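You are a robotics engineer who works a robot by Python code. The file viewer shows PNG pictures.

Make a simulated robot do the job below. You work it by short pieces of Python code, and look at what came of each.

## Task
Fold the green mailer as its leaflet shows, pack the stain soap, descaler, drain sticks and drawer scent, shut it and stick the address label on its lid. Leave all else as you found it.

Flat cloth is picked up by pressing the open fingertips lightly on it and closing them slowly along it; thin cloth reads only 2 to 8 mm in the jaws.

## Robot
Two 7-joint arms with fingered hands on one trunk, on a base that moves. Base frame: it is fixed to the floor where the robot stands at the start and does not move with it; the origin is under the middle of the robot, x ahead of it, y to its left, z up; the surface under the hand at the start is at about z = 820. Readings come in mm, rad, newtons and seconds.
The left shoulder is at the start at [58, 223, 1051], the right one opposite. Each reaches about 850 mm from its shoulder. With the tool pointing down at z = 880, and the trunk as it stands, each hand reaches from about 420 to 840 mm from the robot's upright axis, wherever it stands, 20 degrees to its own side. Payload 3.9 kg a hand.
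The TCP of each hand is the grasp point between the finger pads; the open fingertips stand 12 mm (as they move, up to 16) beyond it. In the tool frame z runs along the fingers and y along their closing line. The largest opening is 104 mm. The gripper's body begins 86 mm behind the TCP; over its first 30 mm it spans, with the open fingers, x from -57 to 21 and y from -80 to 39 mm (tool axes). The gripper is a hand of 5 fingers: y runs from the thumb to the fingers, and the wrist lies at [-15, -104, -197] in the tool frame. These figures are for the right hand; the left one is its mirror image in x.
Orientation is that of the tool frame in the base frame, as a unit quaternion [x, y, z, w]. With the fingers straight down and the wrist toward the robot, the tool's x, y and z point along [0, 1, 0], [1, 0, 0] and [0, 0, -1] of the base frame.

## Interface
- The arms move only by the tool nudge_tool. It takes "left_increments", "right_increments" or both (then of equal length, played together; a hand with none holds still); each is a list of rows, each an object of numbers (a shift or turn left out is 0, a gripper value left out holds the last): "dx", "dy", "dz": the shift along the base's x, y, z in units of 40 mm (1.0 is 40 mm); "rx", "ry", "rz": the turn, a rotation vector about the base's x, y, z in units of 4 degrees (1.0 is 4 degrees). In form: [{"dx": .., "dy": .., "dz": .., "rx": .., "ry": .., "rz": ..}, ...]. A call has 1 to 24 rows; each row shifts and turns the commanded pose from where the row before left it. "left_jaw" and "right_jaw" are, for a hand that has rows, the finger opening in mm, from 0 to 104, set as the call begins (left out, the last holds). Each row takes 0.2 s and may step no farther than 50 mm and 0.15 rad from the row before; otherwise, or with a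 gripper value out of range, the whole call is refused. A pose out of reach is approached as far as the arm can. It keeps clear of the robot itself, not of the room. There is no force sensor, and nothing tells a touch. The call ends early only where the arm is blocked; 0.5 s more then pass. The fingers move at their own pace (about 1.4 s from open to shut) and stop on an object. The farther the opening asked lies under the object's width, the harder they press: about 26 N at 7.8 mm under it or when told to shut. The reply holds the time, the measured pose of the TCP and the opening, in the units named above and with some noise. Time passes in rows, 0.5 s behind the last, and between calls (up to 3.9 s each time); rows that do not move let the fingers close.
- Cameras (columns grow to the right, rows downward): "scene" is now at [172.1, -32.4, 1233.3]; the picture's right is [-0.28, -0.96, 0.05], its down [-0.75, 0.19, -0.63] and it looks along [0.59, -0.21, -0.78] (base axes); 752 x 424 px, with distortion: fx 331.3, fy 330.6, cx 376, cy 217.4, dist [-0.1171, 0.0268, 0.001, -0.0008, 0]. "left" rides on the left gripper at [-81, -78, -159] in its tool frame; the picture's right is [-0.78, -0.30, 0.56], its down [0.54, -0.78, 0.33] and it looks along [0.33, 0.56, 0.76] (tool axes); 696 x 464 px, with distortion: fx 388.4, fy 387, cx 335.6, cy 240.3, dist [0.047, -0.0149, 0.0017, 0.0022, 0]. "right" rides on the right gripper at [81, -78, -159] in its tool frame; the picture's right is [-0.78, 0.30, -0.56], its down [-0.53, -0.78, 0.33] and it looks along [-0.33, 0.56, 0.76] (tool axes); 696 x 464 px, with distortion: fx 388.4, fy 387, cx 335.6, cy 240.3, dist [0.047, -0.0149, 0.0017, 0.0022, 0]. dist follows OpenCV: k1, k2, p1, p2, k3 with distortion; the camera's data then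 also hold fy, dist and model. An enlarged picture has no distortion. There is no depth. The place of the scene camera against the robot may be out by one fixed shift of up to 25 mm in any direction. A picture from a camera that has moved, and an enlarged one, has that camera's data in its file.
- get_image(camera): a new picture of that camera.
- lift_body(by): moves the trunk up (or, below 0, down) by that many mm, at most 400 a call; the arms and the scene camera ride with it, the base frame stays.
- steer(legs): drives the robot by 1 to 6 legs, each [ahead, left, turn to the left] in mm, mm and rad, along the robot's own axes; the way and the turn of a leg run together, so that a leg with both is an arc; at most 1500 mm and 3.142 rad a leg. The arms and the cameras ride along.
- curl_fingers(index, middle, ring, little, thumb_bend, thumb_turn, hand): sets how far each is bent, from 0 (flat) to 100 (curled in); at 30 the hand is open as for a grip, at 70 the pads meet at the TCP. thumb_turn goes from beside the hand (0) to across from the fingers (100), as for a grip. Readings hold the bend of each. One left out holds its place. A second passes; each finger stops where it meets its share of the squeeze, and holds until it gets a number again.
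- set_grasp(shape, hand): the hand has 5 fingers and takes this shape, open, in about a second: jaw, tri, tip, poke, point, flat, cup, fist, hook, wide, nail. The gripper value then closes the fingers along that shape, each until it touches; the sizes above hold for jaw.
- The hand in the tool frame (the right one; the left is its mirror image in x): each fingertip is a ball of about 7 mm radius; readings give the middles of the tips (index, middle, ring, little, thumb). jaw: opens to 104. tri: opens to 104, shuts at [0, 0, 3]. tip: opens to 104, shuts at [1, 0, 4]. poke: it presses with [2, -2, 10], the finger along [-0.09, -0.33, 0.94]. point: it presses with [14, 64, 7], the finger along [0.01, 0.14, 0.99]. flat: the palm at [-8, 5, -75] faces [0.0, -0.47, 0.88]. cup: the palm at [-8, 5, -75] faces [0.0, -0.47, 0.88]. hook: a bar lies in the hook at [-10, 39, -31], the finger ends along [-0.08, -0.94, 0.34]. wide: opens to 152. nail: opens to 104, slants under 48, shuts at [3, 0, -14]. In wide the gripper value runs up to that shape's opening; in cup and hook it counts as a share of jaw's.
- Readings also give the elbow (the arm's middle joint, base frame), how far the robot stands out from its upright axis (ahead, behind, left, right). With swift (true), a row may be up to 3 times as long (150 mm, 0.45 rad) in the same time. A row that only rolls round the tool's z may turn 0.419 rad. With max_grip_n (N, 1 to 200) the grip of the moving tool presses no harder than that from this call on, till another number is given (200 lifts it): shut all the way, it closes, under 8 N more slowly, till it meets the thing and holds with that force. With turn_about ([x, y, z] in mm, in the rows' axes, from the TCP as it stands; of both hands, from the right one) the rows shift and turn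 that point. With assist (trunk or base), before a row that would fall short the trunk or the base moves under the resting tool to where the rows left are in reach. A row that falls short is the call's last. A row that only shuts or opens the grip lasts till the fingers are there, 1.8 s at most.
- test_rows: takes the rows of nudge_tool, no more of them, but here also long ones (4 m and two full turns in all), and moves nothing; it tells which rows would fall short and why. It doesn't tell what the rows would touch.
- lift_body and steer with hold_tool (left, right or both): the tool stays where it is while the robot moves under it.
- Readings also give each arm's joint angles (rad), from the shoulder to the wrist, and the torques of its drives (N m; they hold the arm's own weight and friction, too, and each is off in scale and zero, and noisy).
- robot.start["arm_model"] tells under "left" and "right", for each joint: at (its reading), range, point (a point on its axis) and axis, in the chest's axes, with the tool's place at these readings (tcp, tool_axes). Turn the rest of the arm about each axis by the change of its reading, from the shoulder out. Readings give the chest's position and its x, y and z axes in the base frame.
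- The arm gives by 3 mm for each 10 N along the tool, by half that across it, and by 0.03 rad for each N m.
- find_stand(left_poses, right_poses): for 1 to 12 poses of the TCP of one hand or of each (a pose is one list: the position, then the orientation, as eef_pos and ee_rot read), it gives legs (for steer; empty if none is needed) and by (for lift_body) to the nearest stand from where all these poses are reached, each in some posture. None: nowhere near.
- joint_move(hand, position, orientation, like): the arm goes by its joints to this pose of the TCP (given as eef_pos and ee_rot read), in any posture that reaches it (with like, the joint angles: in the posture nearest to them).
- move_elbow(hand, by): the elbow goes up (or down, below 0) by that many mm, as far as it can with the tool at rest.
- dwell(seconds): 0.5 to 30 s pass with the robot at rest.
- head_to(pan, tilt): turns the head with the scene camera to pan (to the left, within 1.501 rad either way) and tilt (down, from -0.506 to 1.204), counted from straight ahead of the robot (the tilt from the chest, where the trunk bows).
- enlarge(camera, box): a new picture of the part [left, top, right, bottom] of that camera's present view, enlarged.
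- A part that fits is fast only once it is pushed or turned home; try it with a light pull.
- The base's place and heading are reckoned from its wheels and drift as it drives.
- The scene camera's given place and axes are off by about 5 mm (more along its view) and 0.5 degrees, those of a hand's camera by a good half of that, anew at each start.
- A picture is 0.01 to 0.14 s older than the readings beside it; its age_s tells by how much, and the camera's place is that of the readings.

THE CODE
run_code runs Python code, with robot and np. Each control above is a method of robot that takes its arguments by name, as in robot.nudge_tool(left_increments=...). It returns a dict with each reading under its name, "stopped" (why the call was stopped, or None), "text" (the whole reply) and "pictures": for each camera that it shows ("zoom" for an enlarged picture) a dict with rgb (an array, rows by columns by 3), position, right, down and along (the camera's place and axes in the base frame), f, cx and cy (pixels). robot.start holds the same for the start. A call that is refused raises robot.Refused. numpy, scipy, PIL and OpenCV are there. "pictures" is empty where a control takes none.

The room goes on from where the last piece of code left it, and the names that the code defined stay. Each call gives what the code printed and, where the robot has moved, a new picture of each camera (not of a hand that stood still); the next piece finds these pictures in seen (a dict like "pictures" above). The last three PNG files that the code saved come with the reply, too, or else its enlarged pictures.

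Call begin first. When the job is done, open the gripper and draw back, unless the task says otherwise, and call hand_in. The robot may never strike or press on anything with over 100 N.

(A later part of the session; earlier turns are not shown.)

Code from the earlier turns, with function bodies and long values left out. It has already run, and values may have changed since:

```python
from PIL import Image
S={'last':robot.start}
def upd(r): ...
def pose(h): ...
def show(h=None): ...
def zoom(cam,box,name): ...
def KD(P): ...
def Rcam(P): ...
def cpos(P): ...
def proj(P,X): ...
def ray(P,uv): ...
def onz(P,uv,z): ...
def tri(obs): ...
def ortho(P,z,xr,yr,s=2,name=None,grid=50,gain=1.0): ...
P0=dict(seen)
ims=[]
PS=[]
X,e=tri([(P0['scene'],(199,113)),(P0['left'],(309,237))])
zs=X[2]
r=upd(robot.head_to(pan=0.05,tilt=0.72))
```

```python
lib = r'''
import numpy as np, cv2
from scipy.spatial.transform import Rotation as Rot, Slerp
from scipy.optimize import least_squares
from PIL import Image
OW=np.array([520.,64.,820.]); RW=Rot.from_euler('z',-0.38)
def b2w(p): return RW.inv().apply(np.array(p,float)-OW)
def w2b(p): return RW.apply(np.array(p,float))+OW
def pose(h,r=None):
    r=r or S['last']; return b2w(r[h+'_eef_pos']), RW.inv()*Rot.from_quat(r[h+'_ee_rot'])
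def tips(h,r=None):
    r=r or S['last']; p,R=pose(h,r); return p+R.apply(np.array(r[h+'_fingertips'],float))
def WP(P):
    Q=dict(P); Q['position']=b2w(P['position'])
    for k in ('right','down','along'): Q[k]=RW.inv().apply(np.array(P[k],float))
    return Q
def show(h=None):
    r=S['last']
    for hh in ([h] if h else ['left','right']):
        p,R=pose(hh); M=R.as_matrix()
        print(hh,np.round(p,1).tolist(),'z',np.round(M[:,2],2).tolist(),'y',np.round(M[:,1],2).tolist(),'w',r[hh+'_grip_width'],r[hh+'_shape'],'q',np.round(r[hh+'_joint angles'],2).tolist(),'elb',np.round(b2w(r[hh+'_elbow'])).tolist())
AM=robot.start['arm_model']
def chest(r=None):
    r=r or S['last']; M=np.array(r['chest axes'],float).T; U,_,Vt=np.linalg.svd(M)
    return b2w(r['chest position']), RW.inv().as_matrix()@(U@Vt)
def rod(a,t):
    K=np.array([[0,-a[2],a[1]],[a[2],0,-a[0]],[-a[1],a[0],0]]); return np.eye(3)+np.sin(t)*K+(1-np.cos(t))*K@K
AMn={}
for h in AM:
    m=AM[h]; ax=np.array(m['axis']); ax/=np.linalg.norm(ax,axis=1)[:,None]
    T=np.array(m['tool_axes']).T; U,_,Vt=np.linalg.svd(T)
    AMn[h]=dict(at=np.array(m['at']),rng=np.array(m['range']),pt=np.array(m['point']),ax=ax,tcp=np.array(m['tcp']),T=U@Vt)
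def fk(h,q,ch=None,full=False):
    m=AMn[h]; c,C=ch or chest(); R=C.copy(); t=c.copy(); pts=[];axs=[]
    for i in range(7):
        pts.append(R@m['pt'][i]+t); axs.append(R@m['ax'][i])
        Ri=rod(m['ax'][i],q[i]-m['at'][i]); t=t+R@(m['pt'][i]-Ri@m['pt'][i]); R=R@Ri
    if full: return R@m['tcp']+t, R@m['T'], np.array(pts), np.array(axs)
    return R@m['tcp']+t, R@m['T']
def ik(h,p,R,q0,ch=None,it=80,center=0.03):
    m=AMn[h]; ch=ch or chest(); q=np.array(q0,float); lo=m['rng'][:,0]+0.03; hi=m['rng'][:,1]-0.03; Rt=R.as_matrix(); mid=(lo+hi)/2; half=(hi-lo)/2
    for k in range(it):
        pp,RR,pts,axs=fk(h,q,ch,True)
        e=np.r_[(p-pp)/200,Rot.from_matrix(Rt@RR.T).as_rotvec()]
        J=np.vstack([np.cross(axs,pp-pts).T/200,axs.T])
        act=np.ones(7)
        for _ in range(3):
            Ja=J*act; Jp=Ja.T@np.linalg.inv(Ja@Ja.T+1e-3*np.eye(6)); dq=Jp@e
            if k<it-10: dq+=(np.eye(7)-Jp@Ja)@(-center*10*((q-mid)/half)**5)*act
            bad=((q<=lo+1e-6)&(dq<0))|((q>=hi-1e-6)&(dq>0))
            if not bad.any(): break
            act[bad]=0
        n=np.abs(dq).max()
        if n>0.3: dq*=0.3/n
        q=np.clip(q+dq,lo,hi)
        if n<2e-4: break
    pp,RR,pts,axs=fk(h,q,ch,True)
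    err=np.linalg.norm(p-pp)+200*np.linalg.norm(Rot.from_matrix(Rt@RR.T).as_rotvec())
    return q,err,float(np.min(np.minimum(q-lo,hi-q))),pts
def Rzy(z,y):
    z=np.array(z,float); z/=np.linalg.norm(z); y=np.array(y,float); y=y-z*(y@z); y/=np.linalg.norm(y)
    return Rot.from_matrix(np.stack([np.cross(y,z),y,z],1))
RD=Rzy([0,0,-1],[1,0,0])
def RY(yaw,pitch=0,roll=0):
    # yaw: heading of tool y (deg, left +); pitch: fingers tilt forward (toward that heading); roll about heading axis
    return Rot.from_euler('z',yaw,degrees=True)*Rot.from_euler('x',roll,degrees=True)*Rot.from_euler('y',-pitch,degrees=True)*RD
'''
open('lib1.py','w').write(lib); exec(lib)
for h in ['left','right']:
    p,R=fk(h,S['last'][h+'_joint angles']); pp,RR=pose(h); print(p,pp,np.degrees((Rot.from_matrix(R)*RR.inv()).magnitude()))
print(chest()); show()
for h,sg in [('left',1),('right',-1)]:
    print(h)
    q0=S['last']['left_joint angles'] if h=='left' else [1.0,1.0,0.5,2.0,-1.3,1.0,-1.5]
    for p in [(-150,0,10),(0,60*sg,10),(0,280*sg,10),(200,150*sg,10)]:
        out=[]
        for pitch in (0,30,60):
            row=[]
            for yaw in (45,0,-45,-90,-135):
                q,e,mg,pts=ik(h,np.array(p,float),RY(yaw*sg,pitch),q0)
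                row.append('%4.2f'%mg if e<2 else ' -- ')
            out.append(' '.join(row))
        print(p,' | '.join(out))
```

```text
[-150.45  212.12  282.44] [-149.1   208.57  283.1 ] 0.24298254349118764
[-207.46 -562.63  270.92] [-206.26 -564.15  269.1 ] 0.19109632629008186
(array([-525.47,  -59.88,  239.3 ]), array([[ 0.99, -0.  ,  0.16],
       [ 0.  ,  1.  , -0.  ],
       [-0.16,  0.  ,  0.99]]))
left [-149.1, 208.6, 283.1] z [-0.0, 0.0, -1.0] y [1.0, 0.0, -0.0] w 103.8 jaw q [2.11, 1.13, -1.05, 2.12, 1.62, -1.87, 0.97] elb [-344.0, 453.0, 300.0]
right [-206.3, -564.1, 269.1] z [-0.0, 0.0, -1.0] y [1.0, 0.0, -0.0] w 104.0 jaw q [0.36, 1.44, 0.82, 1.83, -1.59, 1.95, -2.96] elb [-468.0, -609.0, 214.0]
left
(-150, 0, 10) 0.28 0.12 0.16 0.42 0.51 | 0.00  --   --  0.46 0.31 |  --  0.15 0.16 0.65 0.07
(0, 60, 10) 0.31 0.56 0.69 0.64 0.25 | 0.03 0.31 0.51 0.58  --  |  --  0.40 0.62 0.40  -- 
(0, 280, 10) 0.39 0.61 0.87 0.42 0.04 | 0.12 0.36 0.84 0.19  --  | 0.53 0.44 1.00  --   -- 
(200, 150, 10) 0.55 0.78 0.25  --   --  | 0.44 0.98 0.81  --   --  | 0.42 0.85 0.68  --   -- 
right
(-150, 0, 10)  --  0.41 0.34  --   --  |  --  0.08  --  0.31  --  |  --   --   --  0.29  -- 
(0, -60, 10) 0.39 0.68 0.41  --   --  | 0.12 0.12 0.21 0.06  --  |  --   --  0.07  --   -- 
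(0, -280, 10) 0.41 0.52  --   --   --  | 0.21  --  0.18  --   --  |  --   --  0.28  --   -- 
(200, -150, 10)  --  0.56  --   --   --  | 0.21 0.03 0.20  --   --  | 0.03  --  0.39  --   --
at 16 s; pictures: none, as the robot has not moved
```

```python
rng=np.random.default_rng(0)
def iks(h,p,R,n=20,ch=None):
    out=[]
    for i in range(n):
        m=AMn[h]; q0=rng.uniform(m['rng'][:,0],m['rng'][:,1])*0.8
        q,e,mg,pts=ik(h,np.array(p,float),R,q0,ch)
        if e<2 and not any(np.abs(q-o[0]).max()<0.5 for o in out): out.append((q,mg,pts[3]))
    return sorted(out,key=lambda o:-o[1])
for h,p,R in [('left',(0,60,10),RY(-60,20)),('right',(0,-180,10),RY(60,20)),('right',(-150,-60,10),RY(60,20)),('right',(-150,-60,10),RY(90,40))]:
    print(h,p)
    for q,mg,el in iks(h,p,R): print('  ',q,round(mg,2),el.round())
```

```text
left (0, 60, 10)
   [ 0.85  0.66 -0.53  1.79  1.35 -1.1  -0.44] 0.7 [-306.  358.   39.]
   [ 1.97  0.88 -2.13  1.79 -0.78  0.25  2.33] 0.41 [-270.  408.  274.]
   [ 0.76  0.51 -0.33  1.79 -1.91  1.28  2.65] 0.32 [-308.  318.    5.]
   [-0.94  2.41  0.65  1.79  0.44  0.21  1.26] 0.13 [-256.  376.  333.]
   [ 2.23  0.71 -2.54  1.79 -2.54 -0.22 -2.02] 0.0 [-254.  370.  340.]
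right (0, -180, 10)
   [ 1.24  0.92 -1.15  1.78  1.63 -0.7  -0.41] 0.7 [-296. -531.  141.]
   [ 0.87  0.7  -0.57  1.78  1.38 -1.06 -0.44] 0.7 [-307. -484.   49.]
   [ 1.73  0.95 -1.8   1.78 -1.16  0.4   2.59] 0.38 [-281. -537.  229.]
   [ 2.02  0.87 -2.21  1.78 -0.57  0.23  2.14] 0.33 [-269. -520.  287.]
   [ 0.76  0.52 -0.34  1.78 -1.89  1.27  2.65] 0.33 [-309. -439.    8.]
   [-0.95  2.39  0.67  1.78  0.36  0.21  1.33] 0.15 [-259. -496.  329.]
   [-0.86  2.49  0.5   1.78 -2.27 -0.29 -2.25] 0.05 [-251. -473.  357.]
   [ 2.22  0.72 -2.54  1.78 -2.57 -0.23 -2.  ] 0.0 [-256. -489.  339.]
   [-1.12  2.27  0.94  1.79  2.55 -0.23 -0.98] 0.0 [-269. -521.  286.]
right (-150, -60, 10)
   [ 1.46  0.84 -1.57  2.33 -2.44  0.7  -2.4 ] 0.15 [-261. -511.  171.]
   [ 1.27  0.82 -1.36  2.33  0.76 -0.79  0.59] 0.15 [-273. -508.  132.]
   [ 0.81  0.64 -0.84  2.33  0.84 -1.09  0.23] 0.15 [-314. -466.   25.]
   [ 0.41  0.04 -0.3   2.33 -2.45  1.63  2.82] 0.15 [-389. -289.  -79.]
   [-1.02  2.5   0.84  2.33  0.07 -0.47  1.7 ] 0.04 [-231. -466.  323.]
   [ 2.31  0.46 -2.54  2.33  2.79  0.51 -0.87] 0.0 [-228. -415.  383.]
right (-150, -60, 10)
   [ 1.27  0.89 -1.47  1.98 -0.62  0.48  1.74] 0.5 [-289. -524.  138.]
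   [ 0.59  0.56 -0.54  1.98  1.75 -1.04 -0.9 ] 0.5 [-353. -446.  -16.]
   [ 1.87  0.78 -2.23  1.98 -2.58 -0.46 -2.41] 0.25 [-243. -499.  255.]
   [-1.09  2.5   0.66  1.98  0.93  0.6   0.43] 0.03 [-226. -467.  302.]
at 16 s; pictures: none, as the robot has not moved
```

```python
lib2=r'''
CMD={}
def sync(h=None):
    for hh in ([h] if h else ['left','right']): CMD[hh]=pose(hh)
def interp(p0,R0,p1,R1,n):
    rv=(R1*R0.inv()).as_rotvec()
    return [(p0+(p1-p0)*k/n, Rot.from_rotvec(rv*k/n)*R0) for k in range(1,n+1)]
def densify(start,wps,step,ang):
    out=[];p0,R0=start
    for p1,R1 in wps:
        p1=np.array(p1,float) if p1 is not None else p0; R1=R1 if R1 is not None else R0
        n=max(1,int(np.ceil(max(np.linalg.norm(p1-p0)/step,(R1*R0.inv()).magnitude()/ang)-1e-6)))
        out+=interp(p0,R0,p1,R1,n); p0,R0=p1,R1
    return out
def torows(start,seq):
    rows=[];p0,R0=start
    for p1,R1 in seq:
        d=RW.apply(p1-p0)/40; rv=RW.apply((R1*R0.inv()).as_rotvec())/np.radians(4)
        rows.append(dict(dx=float(d[0]),dy=float(d[1]),dz=float(d[2]),rx=float(rv[0]),ry=float(rv[1]),rz=float(rv[2]))); p0,R0=p1,R1
    return rows
def play(seqs,jaw=None,**kw):
    n=max(len(s) for s in seqs.values())
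    seqs={h:s+[s[-1]]*(n-len(s)) for h,s in seqs.items()}
    for i in range(0,n,24):
        a=dict(kw)
        for h,s in seqs.items():
            a[h+'_increments']=torows(CMD[h],s[i:i+24])
            if jaw and h in jaw and i==0: a[h+'_jaw']=jaw[h]
        r=upd(robot.nudge_tool(**a))
        for h,s in seqs.items(): CMD[h]=s[i:i+24][-1]
        if r.get('stopped'):
            for h in seqs: print(h,'cmd',CMD[h][0],'at',pose(h)[0]); sync(h)
            raise RuntimeError('stopped: '+str(r['stopped']))
    return r
def err(h):
    p,R=pose(h); return np.round(p-CMD[h][0],1).tolist(), round(float(np.degrees((R*CMD[h][1].inv()).magnitude())),1)
def path(h,wps,step=30,ang=0.12,jaw=None,q=False,**kw):
    r=play({h:densify(CMD[h],wps,step,ang)},jaw={h:jaw} if jaw is not None else None,**kw)
    if not q: print(h,'at',np.round(pose(h)[0],1).tolist(),'err',err(h),'w',r[h+'_grip_width'],'elb',np.round(b2w(r[h+'_elbow'])).tolist())
    return r
def go(h,p=None,R=None,**kw): return path(h,[(p,R)],**kw)
def rel(h,d,**kw): return go(h,CMD[h][0]+np.array(d,float),**kw)
def both(lw,rw,step=30,ang=0.12,jaw=None,**kw):
    r=play({'left':densify(CMD['left'],lw,step,ang),'right':densify(CMD['right'],rw,step,ang)},jaw=jaw,**kw)
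    for h in ('left','right'): print(h,'at',np.round(pose(h)[0],1).tolist(),'err',err(h),'elb',np.round(b2w(r[h+'_elbow'])).tolist())
    return r
def jmove(h,p,R,like=None):
    a=dict(hand=h,position=w2b(p).tolist(),orientation=(RW*R).as_quat().tolist())
    if like is not None: a['like']=[float(x) for x in like]
    r=upd(robot.joint_move(**a)); CMD[h]=(np.array(p,float),R); print(err(h)); return r
def pic(c): return WP(robot.get_image(camera=c)['pictures'][c])
def zm(c,box,name=None,gain=1.0):
    z=WP(robot.enlarge(camera=c,box=[int(b) for b in box])['pictures']['zoom'])
    if name: Image.fromarray(np.clip(z['rgb']*gain,0,255).astype(np.uint8)).save(name)
    return z
def zat(c,X,half,name=None,gain=1.0):
    P=pic(c); uv=proj(P,X)[0]; H,Wd=P['rgb'].shape[:2]; hv=half*H/Wd
    u=np.clip(uv[0],half,Wd-half); v=np.clip(uv[1],hv,H-hv)
    return zm(c,[u-half,v-hv,u+half,v+hv],name,gain)
def check(h,wps,step=40,ang=0.15):
    seq=densify(CMD[h],wps,step,ang); q=np.array(S['last'][h+'_joint angles']); worst=9; lowel=1e9
    for i,(p,R) in enumerate(seq):
        q,e,mg,pts=ik(h,p,R,q,it=25,center=0.01); worst=min(worst,mg); lowel=min(lowel,pts[3][2])
        if e>3: print(' unreachable at',i,p,round(e,1),q); return False
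    print(' ok margin',round(worst,2),'lowest elbow',round(lowel),'q',q); return True
'''
open('lib2.py','w').write(lib2); exec(lib2)
r=upd(robot.lift_body(by=90)); show(); print(chest())
sync()
p=np.array([-130,-330,300.]); R=RY(30,0)
q,e,mg,pts=ik('right',p,R,[1.6,1.0,-1.2,2.0,1.5,-1.3,0.3]); print(q,e,mg,pts[3])
r=jmove('right',p,R,q); show()
```

```text
left [-148.4, 210.7, 371.5] z [-0.0, 0.0, -1.0] y [1.0, 0.0, -0.0] w 103.8 jaw q [1.7, 0.99, -0.74, 2.05, 1.44, -2.0, 0.91] elb [-327.0, 429.0, 357.0]
right [-207.6, -566.5, 359.5] z [-0.0, 0.0, -1.0] y [1.0, 0.0, -0.0] w 104.0 jaw q [0.42, 1.48, 0.54, 1.78, -1.6, 1.84, -2.97] elb [-492.0, -612.0, 320.0]
(array([-555.89,  -61.91,  331.5 ]), array([[ 1.  , -0.  ,  0.06],
       [ 0.  ,  1.  , -0.  ],
       [-0.06,  0.  ,  1.  ]]))
[ 1.82  1.26 -1.21  2.04  1.69 -1.41  0.31] 3.924123737343375e-05 0.44566296349273893 [-401.66 -588.76  360.09]
([0.1, -0.5, 0.6], 0.2)
left [-149.1, 210.5, 372.8] z [-0.0, 0.0, -1.0] y [1.0, 0.0, -0.0] w 103.8 jaw q [1.68, 0.99, -0.72, 2.06, 1.44, -2.0, 0.9] elb [-327.0, 429.0, 357.0]
right [-129.9, -330.5, 300.6] z [0.0, 0.0, -1.0] y [0.86, 0.5, 0.0] w 104.0 jaw q [1.71, 1.25, -1.09, 2.05, 1.66, -1.43, 0.32] elb [-402.0, -589.0, 356.0]
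at 23 s; pictures: scene, right, left
```

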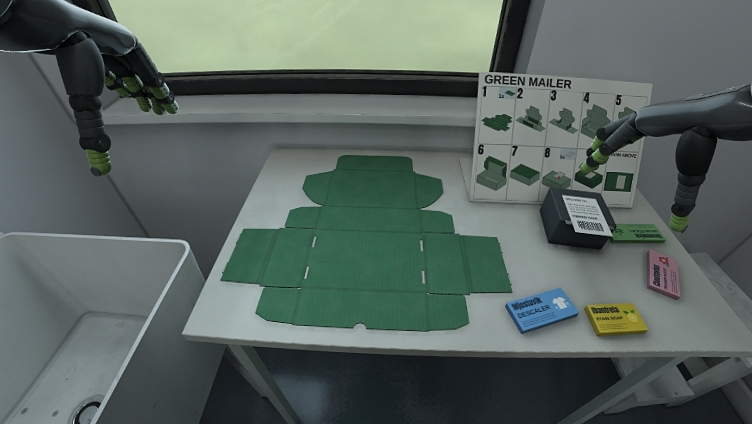

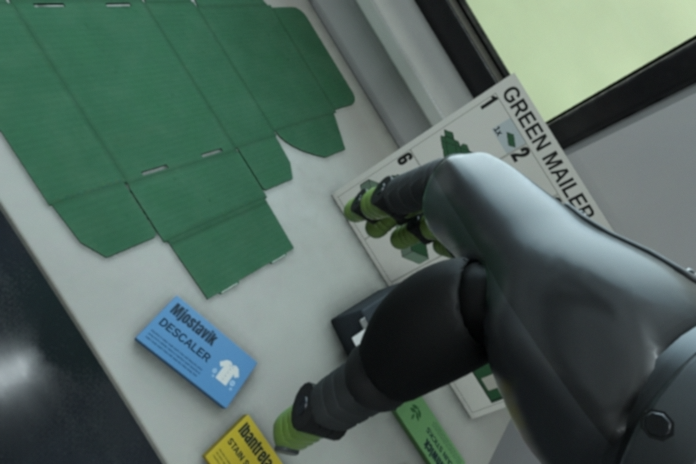

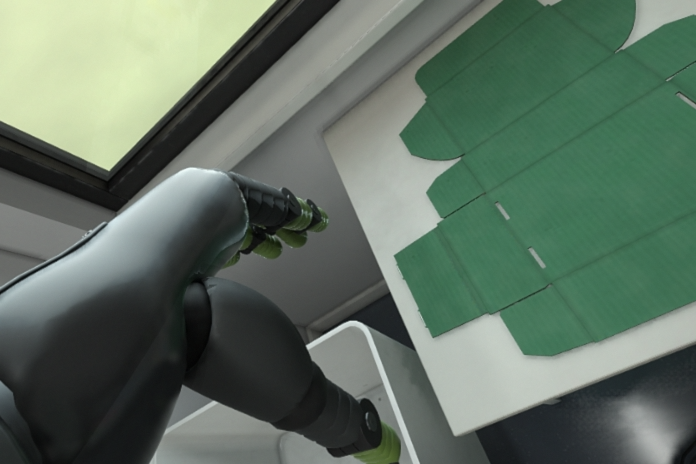

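```python
upd(robot.head_to(pan=-0.2,tilt=0.75))
go('right',[-60,-230,200],RY(75,10))
ims=[]
for sh in ['point','poke','flat','nail','hook','tip']:
    r=upd(robot.set_grasp(shape=sh,hand='right')); print(sh,r['right_bend'],r['right_fingertips'],r['right_grip_width'])
    z=zat('scene',pose('right')[0]+np.array([0,-30,60]),170); ims.append(np.clip(z['rgb']*1.4,0,255).astype(np.uint8))
Image.fromarray(np.vstack([np.hstack(ims[:2]),np.hstack(ims[2:4]),np.hstack(ims[4:])])).save('z1.png')
```

```text
right at [-59.1, -228.6, 200.1] err ([0.9, 1.4, 0.1], 0.2) w 104.0 elb [-317.0, -539.0, 303.0]
point [28.0, 99.0, 97.0, 96.0, 100.0, 60.0] [[12.8, 60.4, 2.3], [-9.6, -7.1, -56.3], [-24.9, -11.0, -57.5], [-38.7, -10.5, -61.2], [19.2, 33.1, -27.0]] 0.3
poke [66.0, 92.0, 91.0, 92.0, 100.0, 92.0] [[1.2, 6.3, 4.6], [-9.1, -2.7, -45.2], [-24.9, -6.2, -48.2], [-37.4, -9.8, -54.5], [12.0, 1.2, -36.9]] 0.3
flat [2.0, 3.0, 8.0, 14.0, 74.0, 21.0] [[10.0, 93.9, -20.6], [-10.9, 103.2, -16.2], [-31.5, 89.1, -14.4], [-55.9, 67.2, -28.0], [42.0, 54.0, -46.3]] 0.3
nail [30.0, 90.0, 91.0, 93.0, 34.0, 91.0] [[0.3, 59.2, 1.8], [-7.8, -4.2, -41.8], [-25.5, -6.7, -49.2], [-38.5, -7.7, -56.9], [8.4, -50.9, 3.5]] 98.7
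hook [57.0, 51.0, 55.0, 63.0, 78.0, 14.0] [[7.6, 35.1, -14.4], [-9.8, 38.7, -9.2], [-29.1, 34.5, -14.7], [-48.0, 25.2, -28.1], [48.8, 49.2, -43.1]] 40.0
tip [32.0, 90.0, 92.0, 93.0, 32.0, 90.0] [[1.4, 55.9, 2.9], [-9.1, -2.2, -43.1], [-24.8, -6.0, -51.0], [-37.2, -7.3, -57.5], [4.7, -55.2, 2.7]] 97.2
at 34 s; pictures: scene, right, z1.png
```

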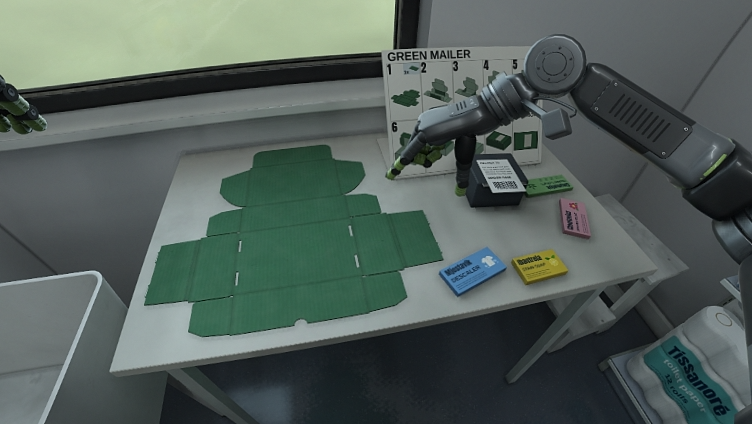

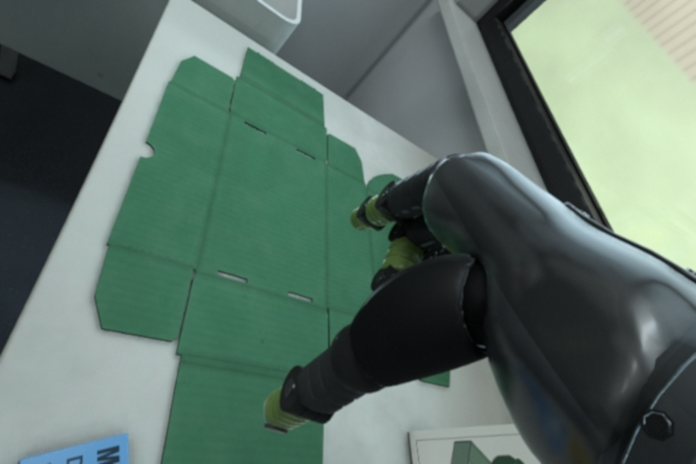

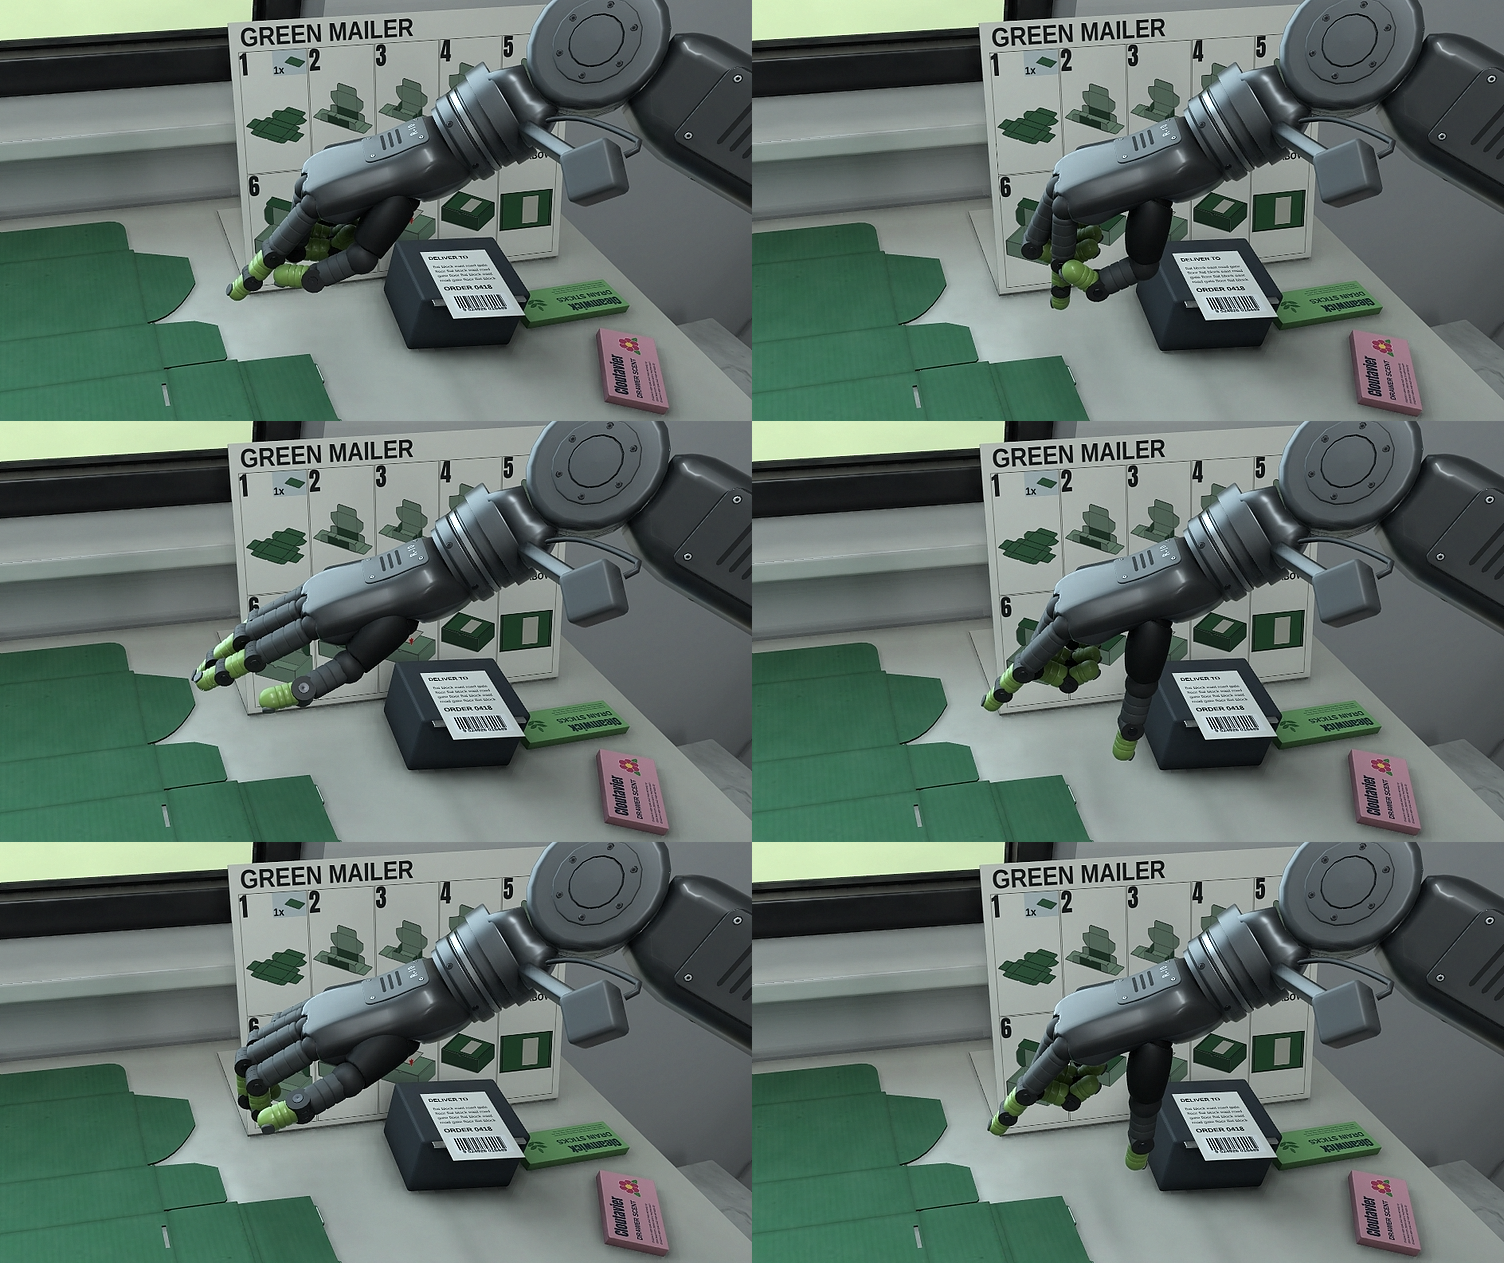

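```python
upd(robot.set_grasp(shape='point',hand='right')); upd(robot.set_grasp(shape='point',hand='left'))
upd(robot.head_to(pan=0.05,tilt=0.85))
both([([-60,260,250],RY(-50,10))],[([-60,-260,250],RY(50,10))])
def tiles(c,box,nx,ny):
    T=[];w=(box[2]-box[0])/nx;h=(box[3]-box[1])/ny
    for i in range(nx):
        for j in range(ny): T.append(zm(c,[max(0,box[0]+i*w-4),max(0,box[1]+j*h-4),box[0]+(i+1)*w+4,box[1]+(j+1)*h+4]))
    return T
def orthoT(T,z,xr,yr,s,name=None,gain=1.3,grid=50):
    im=None
    for P in T:
        a=ortho(P,z,xr,yr,s,grid=0,gain=gain); Q=dict(P); Q['rgb']=np.full_like(P['rgb'],255); m=ortho(Q,z,xr,yr,s,grid=0)[...,0]>254
        m=cv2.erode(m.astype(np.uint8),np.ones((5,5),np.uint8))>0
        if im is None: im=a
        else: im[m]=a[m]
    if grid:
        for x in range(int(np.ceil(xr[0]/grid)*grid),int(xr[1]),grid):
            v=int((xr[1]-x)*s); cv2.putText(im,str(x),(2,v+4),0,0.4,(255,0,255),1)
            for y in range(int(np.ceil(yr[0]/grid)*grid),int(yr[1]),grid):
                u=int((yr[1]-y)*s); cv2.drawMarker(im,(u,v),(255,0,0),cv2.MARKER_CROSS,5,1)
        for y in range(int(np.ceil(yr[0]/grid)*grid),int(yr[1]),grid):
            u=int((yr[1]-y)*s); cv2.putText(im,str(y),(u-12,12),0,0.4,(255,0,255),1)
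    if name: Image.fromarray(im).save(name)
    return im
A={c:pic(c) for c in ('scene','left','right')}
uv=proj(A['scene'],[[-160,300,0],[-160,-300,0],[390,0,0]]);print(uv)
TS=tiles('scene',[uv[0,0],uv[2,1],uv[1,0],uv[0,1]+10],3,3)
orthoT(TS,2,(-200,400),(-320,320),2,'o1.png')
ortho(A['left'],2,(-200,400),(-320,320),2,'o2.png');ortho(A['right'],2,(-200,400),(-320,320),2,'o3.png')
```

```text
left at [-59.4, 260.3, 251.0] err ([0.6, 0.3, 1.0], 0.3) elb [-392.0, 467.0, 288.0]
right at [-59.7, -257.7, 249.6] err ([0.3, 2.3, -0.4], 0.1) elb [-347.0, -564.0, 329.0]
[[189.44 267.69]
 [525.91 283.24]
 [371.98  99.1 ]]
at 43 s; pictures: scene, right, left, o1.png, o2.png, o3.png
```

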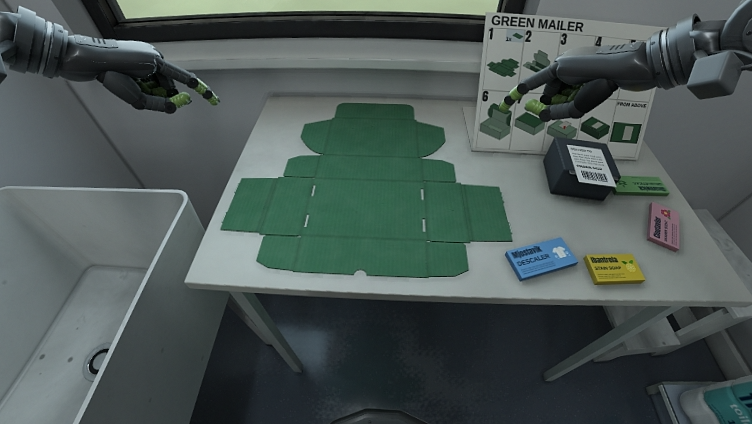

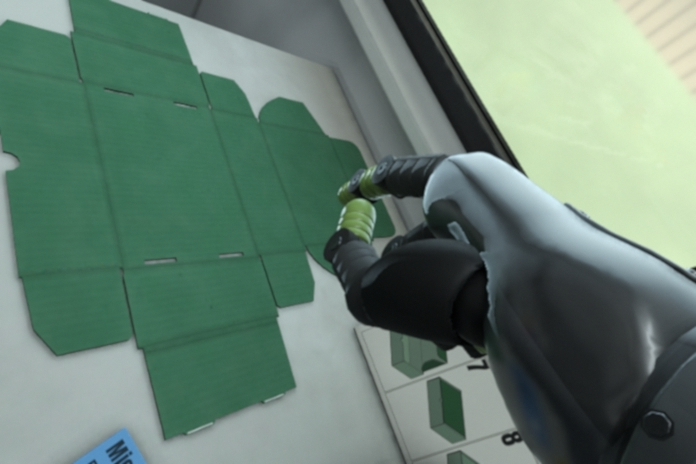

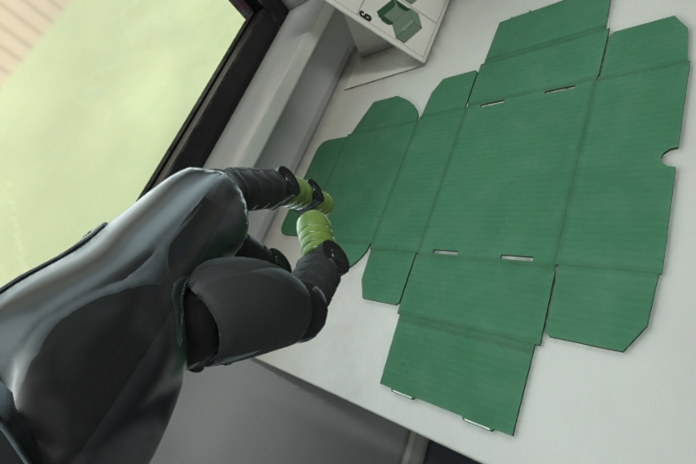

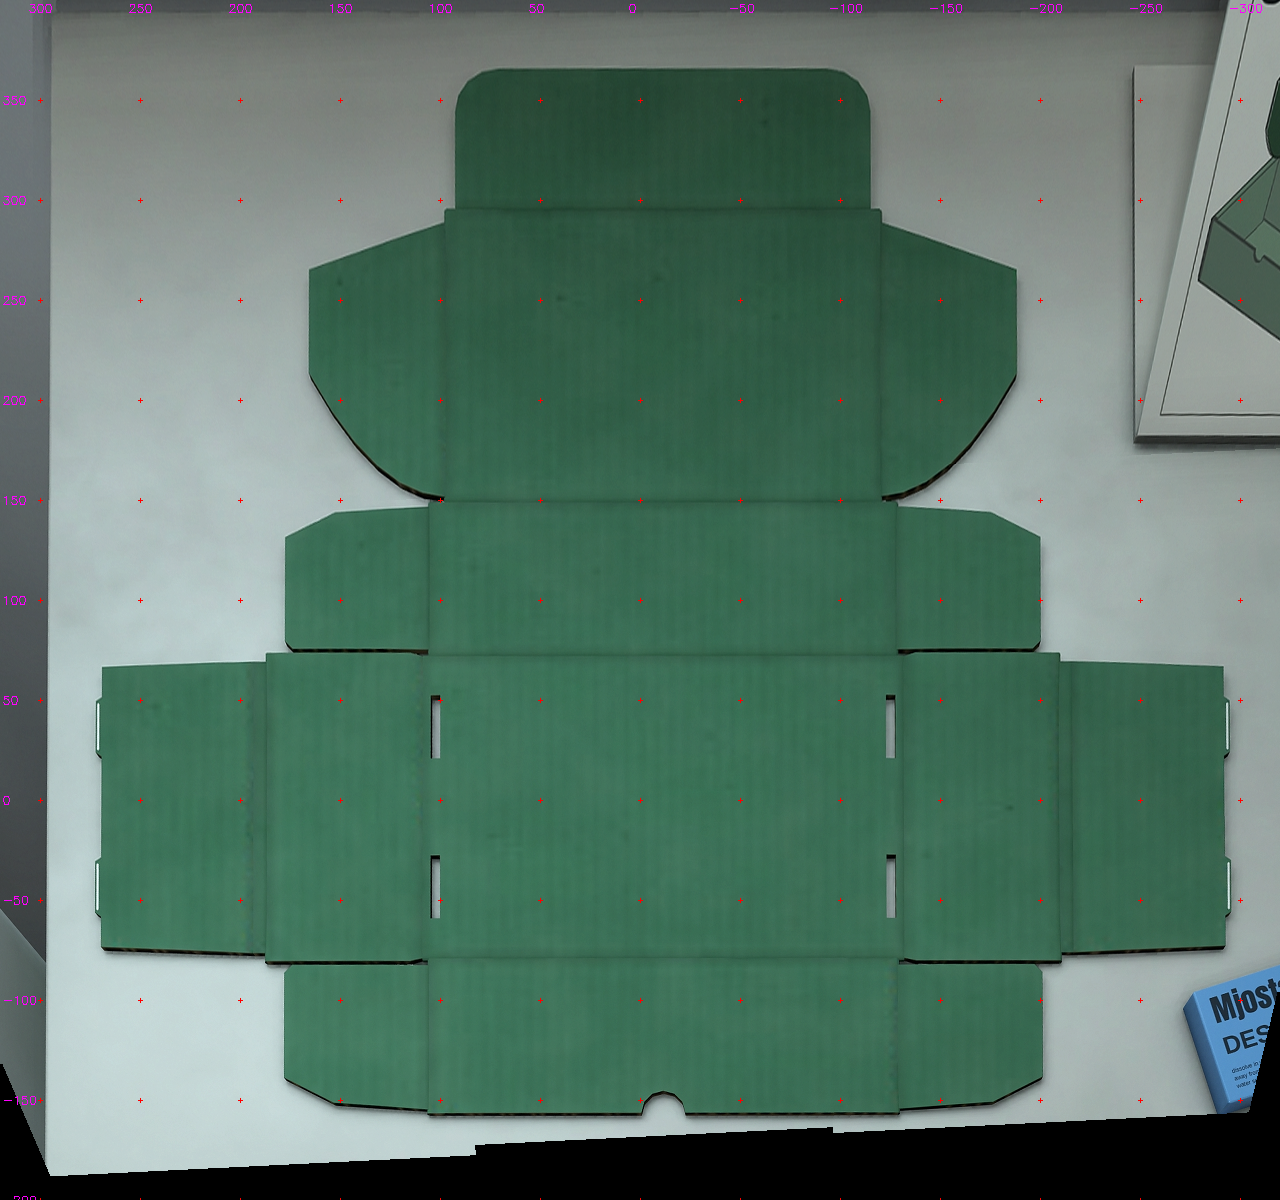

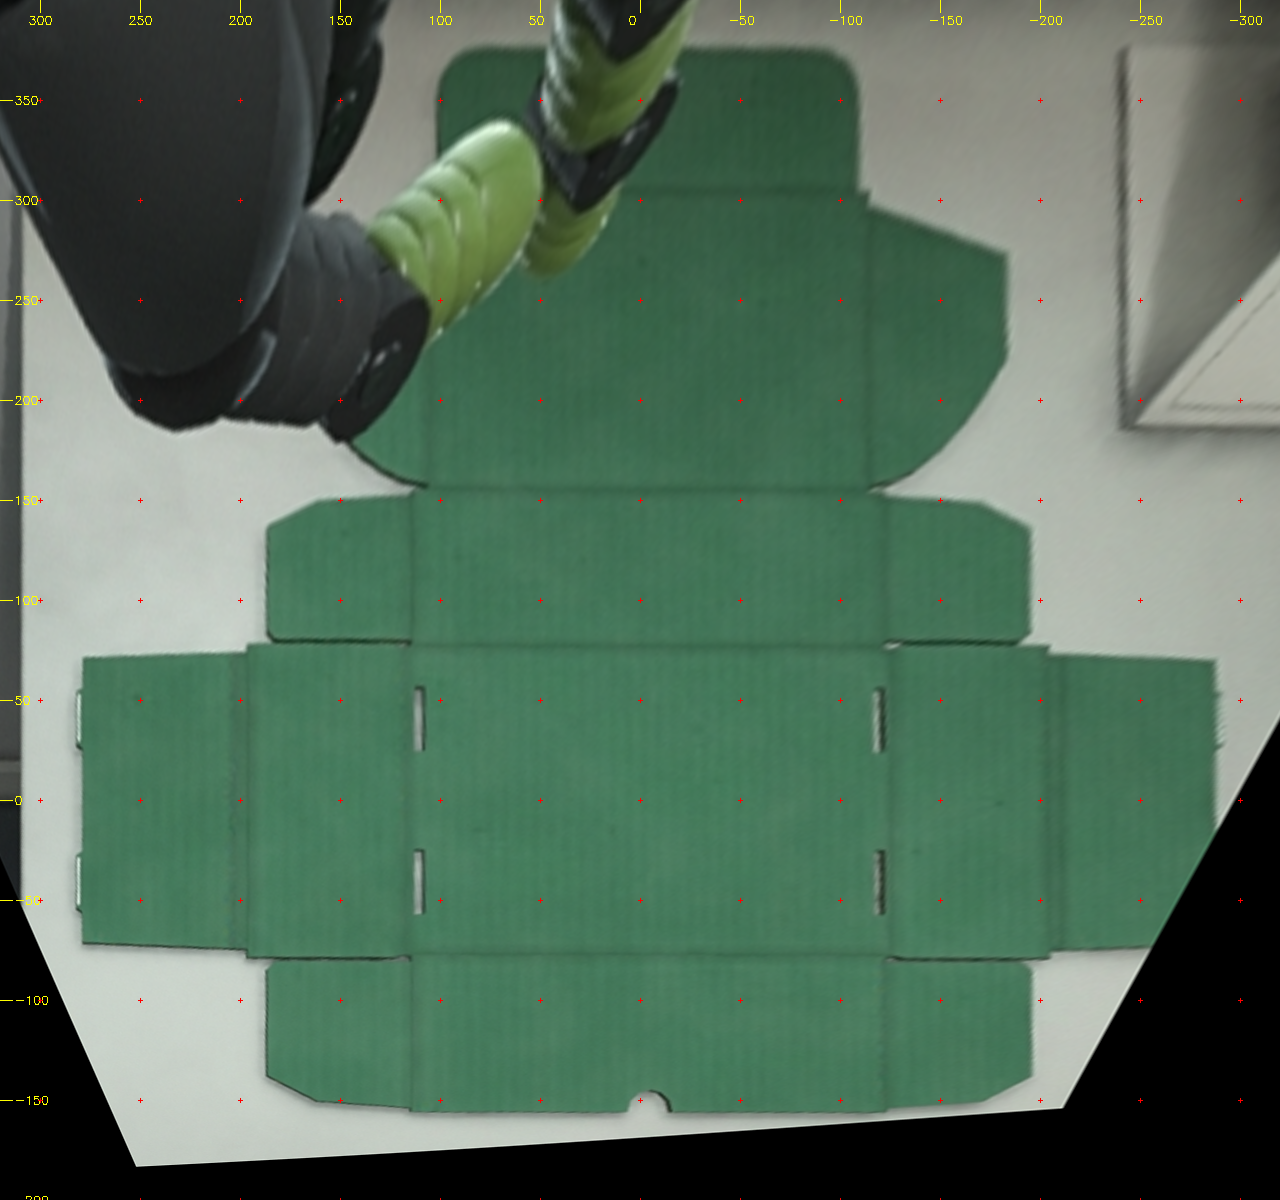

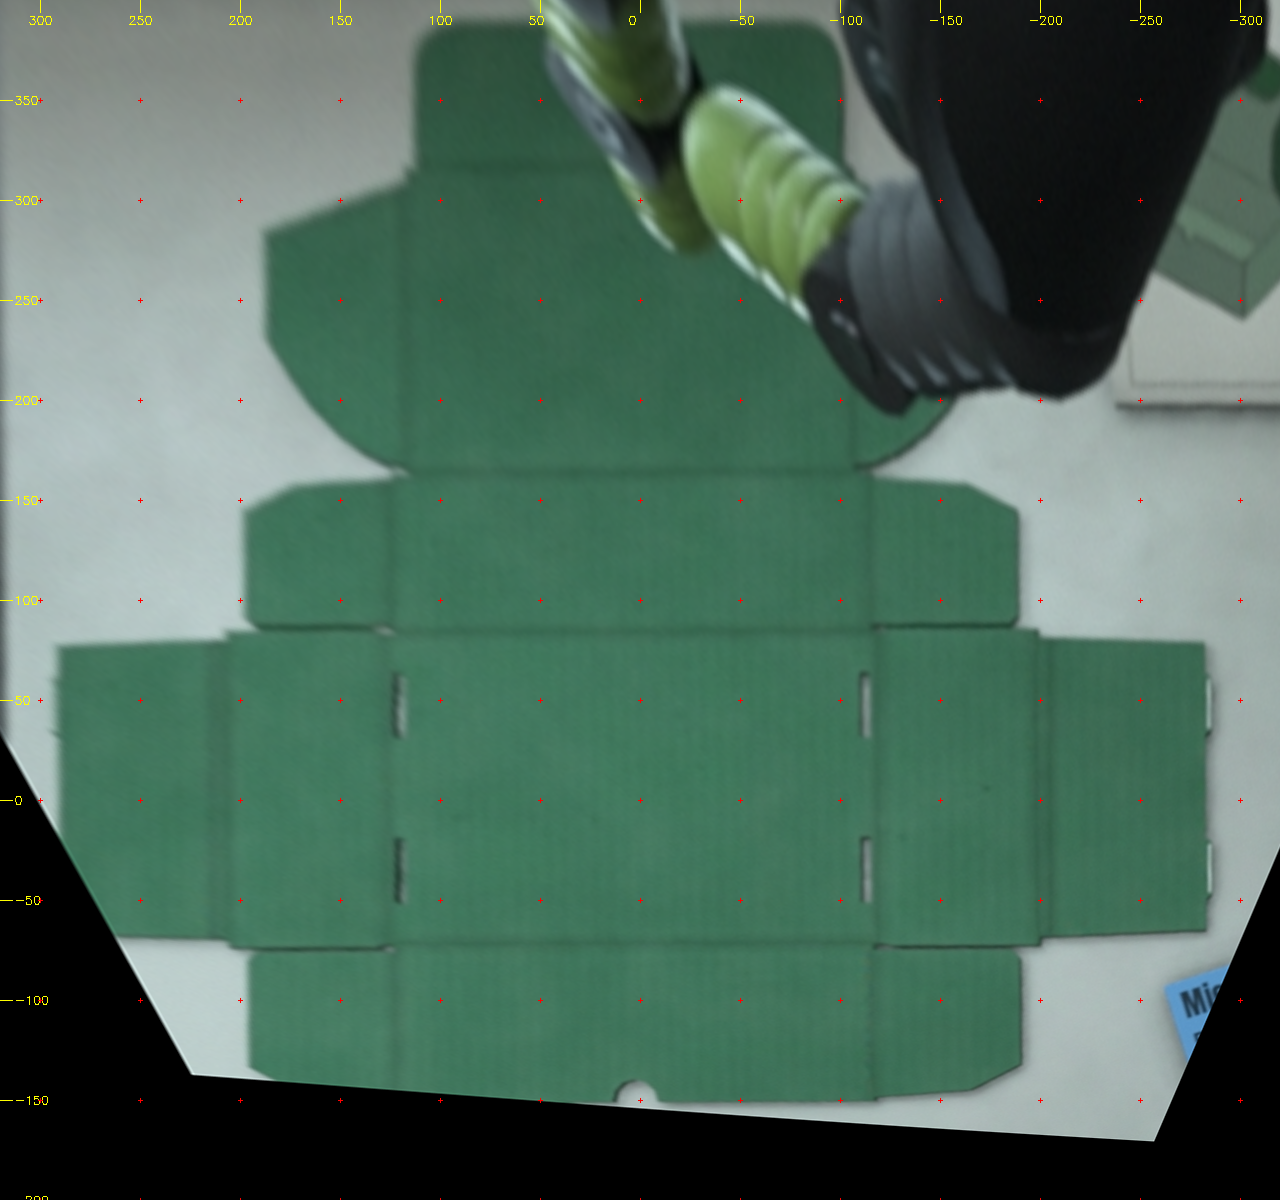

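```python
lib3=r'''
def toff(h,i=0): return np.array(S['last'][h+'_fingertips'][i],float)
def T(h,c,R,off=None,i=0):
    off=toff(h,i) if off is None else np.array(off,float)
    return (np.array(c,float)-R.apply(off),R)
def force(h,tau0,r=None):
    r=r or S['last']; q=np.array(r[h+'_joint angles']); pp,RR,pts,axs=fk(h,q,chest(r),True); c=tips(h,r)[0]
    J=np.cross(axs,(c-pts)/1000); d=np.array(r[h+'_joint torques'])-tau0; w=np.array([1,1,1,1,4,4,4.])
    return -np.linalg.lstsq(J*w[:,None],d*w,rcond=None)[0]
def probe(h,d,n,lim=1.5,i=0):
    d=np.array(d,float); u=d/np.linalg.norm(d); off=toff(h,i); e0=None; tau0=None
    for k in range(n):
        r=rel(h,d,q=True); t=tips(h)[i]; tc=CMD[h][0]+CMD[h][1].apply(off); e=float((tc-t)@u)
        if e0 is None: e0=e; tau0=np.array(r[h+'_joint torques'])
        print(k,'tip',np.round(t,1),'lag',round(e-e0,1),'F',np.round(force(h,tau0),1),'ft',r[h+'_fingertips'][i])
        if e-e0>lim: return t
'''
open('lib3.py','w').write(lib3); exec(lib3)
upd(robot.set_grasp(shape='poke',hand='left'))
RL=RY(-70,10)
wp=[T('left',(0,70,120),RL),T('left',(0,70,26),RL)]
check('left',wp); path('left',wp)
probe('left',(0,0,-2),14,lim=2.0)
```

```text
ok margin 0.7 lowest elbow 178 q [ 0.99  0.67 -0.93  1.43  1.59 -1.05 -0.76]
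left at [2.2, 72.4, 29.6] err ([1.1, -0.2, 0.4], 0.4) w 0.0 elb [-294.0, 353.0, 180.0]
0 tip [-0.1 68.3 25. ] lag 0.0 F [-0. -0. -0.] ft [-2.3, 1.3, 3.2]
1 tip [-0.5 68.5 23.8] lag 0.8 F [-0.1  0.4  1. ] ft [-2.3, 1.3, 3.2]
2 tip [-1.9 69.9 21.7] lag 0.7 F [-0.3  0.6  0.7] ft [-2.3, 1.3, 3.2]
3 tip [-0.5 70.7 19.5] lag 0.5 F [ 0.4  0.3 -0.2] ft [-2.3, 1.3, 3.2]
4 tip [-1.  69.5 17.4] lag 0.4 F [ 0.7 -0.1  0. ] ft [-2.3, 1.3, 3.2]
5 tip [-0.8 70.  16.4] lag 1.4 F [-0.3  0.7  0.6] ft [-2.3, 1.3, 3.2]
6 tip [-1.2 70.2 13.7] lag 0.7 F [ 0.1 -0.2  0.1] ft [-2.3, 1.3, 3.2]
7 tip [-0.  70.  11.7] lag 0.7 F [ 0.5 -0.8 -0.4] ft [-2.3, 1.3, 3.2]
8 tip [-0.4 68.9 10.6] lag 1.6 F [0.7 0.4 2.4] ft [-2.3, 1.3, 3.2]
9 tip [-0.1 70.1 10.4] lag 3.4 F [-0.3  0.6  6.5] ft [-1.8, 0.5, 3.2]
at 54 s; pictures: scene, left
```

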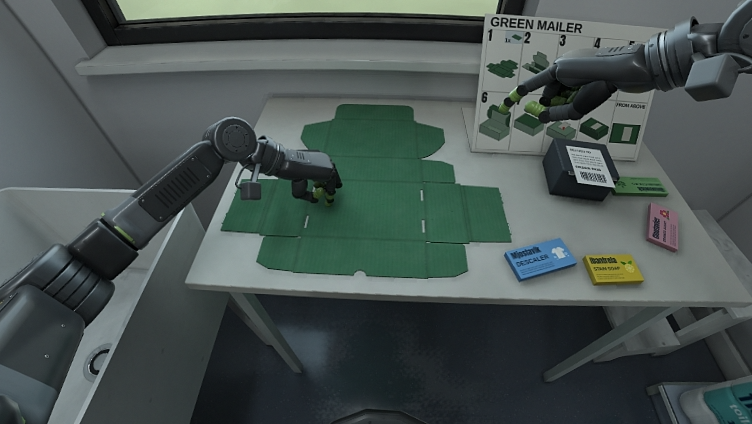

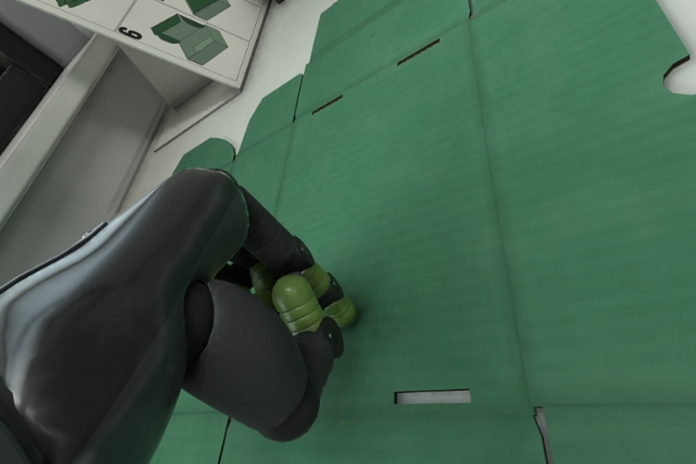

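```python
V=[('left',A['left']),('right',A['right']),('scene',A['scene']),('left',pic('left'))]
rel('left',(0,0,60),q=True); 
for pl,Rl,pr,Rr in [((-20,130,130),RY(-80,10),(-20,-170,170),RY(80,10)),((-120,170,200),RY(-20,10),(-120,-170,200),RY(20,10)),((60,220,200),RY(-70,0),(60,-200,260),RY(70,0))]:
    both([(pl,Rl)],[(pr,Rr)]); upd(robot.dwell(seconds=0.6))
    V+= [('left',pic('left')),('right',pic('right'))]
both([([-60,260,250],RY(-50,10))],[([-60,-260,250],RY(50,10))])
for pan,tilt in [(0.4,0.9),(-0.4,0.7),(0.05,0.85)]:
    upd(robot.head_to(pan=pan,tilt=tilt)); V.append(('scene',pic('scene')))
ZT=3.5
ref=orthoT(TS,ZT,(-200,400),(-320,320),2,grid=0)
def gfeat(im):
    f=im.astype(np.float32); g=(f[...,1]-0.5*(f[...,0]+f[...,2]))/(f.sum(2)+20); return cv2.GaussianBlur(g,(0,0),1.5)
fr=gfeat(ref)
feats=[(102,667),(102,948),(1224,667),(1225,946),(266,655),(266,961),(1060,654),(1061,961),(286,538),(1040,538),(285,1079),(1042,1078),(663,1098),(435,726),(435,887),(890,726),(891,887),(310,270),(1016,270),(470,80),(856,80),(430,500),(897,500)]
obs=[]
for vi,(c,P) in enumerate(V):
    o=ortho(P,ZT,(-200,400),(-320,320),2,grid=0); fo=gfeat(o)
    for fi,(u,v) in enumerate(feats):
        hs=44;sr=50
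        if v-hs-sr<0 or u-hs-sr<0 or u+hs+sr>1280: hs=34;sr=min(u,v,1280-u)-hs-1
        if sr<20: continue
        t=fr[v-hs:v+hs,u-hs:u+hs]; w=fo[v-hs-sr:v+hs+sr,u-hs-sr:u+hs+sr]
        m=cv2.matchTemplate(w,t,cv2.TM_CCOEFF_NORMED); _,mx,_,loc=cv2.minMaxLoc(m)
        uu,vv=u+loc[0]-sr,v+loc[1]-sr
        if mx>0.8 and o[vv-hs:vv+hs,uu-hs:uu+hs].sum(2).min()>0:
            X=[400-vv/2,320-uu/2,ZT]; obs.append((vi,fi,proj(P,X)[0]))
print(len(obs),[sum(o[0]==i for o in obs) for i in range(len(V))])
def corr(P,x):
    Q=dict(P); M=Rcam(P); Q['position']=P['position']+M.T@x[:3]; M2=Rot.from_rotvec(x[3:]/1000).as_matrix()@M
    Q['right'],Q['down'],Q['along']=M2; return Q
CN=['left','right','scene']
F0=np.array([[400-v/2,320-u/2] for u,v in feats])
def res(x):
    F=x[18:].reshape(-1,2); Qs=[corr(P,x[6*CN.index(c):6*CN.index(c)+6]) for c,P in V]; r=[]
    for vi,fi,uv in obs: r+=list(proj(Qs[vi],[F[fi,0],F[fi,1],ZT])[0]-uv)
    sig=np.r_[[3]*3,[5]*3,[3]*3,[5]*3,[15]*3,[9]*3]
    return np.r_[r,x[:18]/sig,(F-F0).ravel()/50]
sol=least_squares(res,np.r_[np.zeros(18),F0.ravel()],loss='soft_l1')
print(sol.x[:18].reshape(3,6)); rr=res(sol.x)[:2*len(obs)].reshape(-1,2)
for i in range(len(V)): print(V[i][0],np.round(np.mean([r for r,o in zip(rr,obs) if o[0]==i],0),1),np.round(np.median([np.linalg.norm(r) for r,o in zip(rr,obs) if o[0]==i]),1))
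print(sol.x[18:].reshape(-1,2).round(1).tolist())
```

```text
left at [-21.8, 130.9, 133.0] err ([-1.8, 0.9, 3.0], 0.4) elb [-299.0, 385.0, 228.0]
right at [-19.5, -169.9, 169.7] err ([0.5, 0.1, -0.3], 0.2) elb [-267.0, -490.0, 287.0]
left at [-121.2, 168.6, 202.6] err ([-1.2, -1.4, 2.6], 0.6) elb [-404.0, 465.0, 275.0]
right at [-121.2, -170.1, 199.3] err ([-1.2, -0.1, -0.7], 0.3) elb [-297.0, -527.0, 323.0]
left at [59.4, 219.6, 201.2] err ([-0.6, -0.4, 1.2], 0.3) elb [-246.0, 345.0, 293.0]
right at [60.3, -199.0, 259.0] err ([0.3, 1.0, -1.0], 0.1) elb [-225.0, -424.0, 353.0]
left at [-60.6, 260.0, 249.6] err ([-0.6, -0.0, -0.4], 0.1) elb [-391.0, 461.0, 284.0]
right at [-58.2, -258.0, 250.0] err ([1.8, 2.0, 0.0], 0.1) elb [-347.0, -563.0, 329.0]
216 [19, 18, 23, 3, 12, 14, 15, 16, 13, 14, 23, 23, 23]
[[ 2.85 -3.39 -1.89  6.4   6.74  5.99]
 [-0.04  3.3  -2.57  1.08  3.93  4.12]
 [-2.93  0.45 -5.63 -5.46  4.42  8.07]]
left [-0.   1.3] 0.3
right [-0.3  0.3] 0.5
scene [0.1 0. ] 0.3
left [-0.2  1.3] 1.2
left [-0.8 -0.5] 0.6
right [-0.1 -0.1] 0.5
left [-0.1  0. ] 0.5
right [ 1.3 -2.6] 0.9
left [-0.3 -0.2] 0.8
right [-0.2 -0.2] 0.9
scene [-0.  -0.3] 0.5
scene [-0.1  0.3] 0.4
scene [0.1 0. ] 0.2
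[[69.2, 279.7], [-73.1, 278.0], [73.9, -287.4], [-67.7, -288.8], [76.1, 196.8], [-79.0, 195.2], [79.8, -204.0], [-75.5, -205.4], [136.3, 187.3], [139.1, -193.8], [-138.7, 184.8], [-135.3, -196.3], [-146.6, -5.5], [41.2, 111.5], [-40.6, 110.8], [43.1, -118.6], [-39.1, -119.7], [271.7, 176.8], [276.5, -180.8], [372.7, 96.5], [373.8, -98.6], [156.7, 114.6], [158.8, -120.7]]
at 70 s; pictures: scene, left
```

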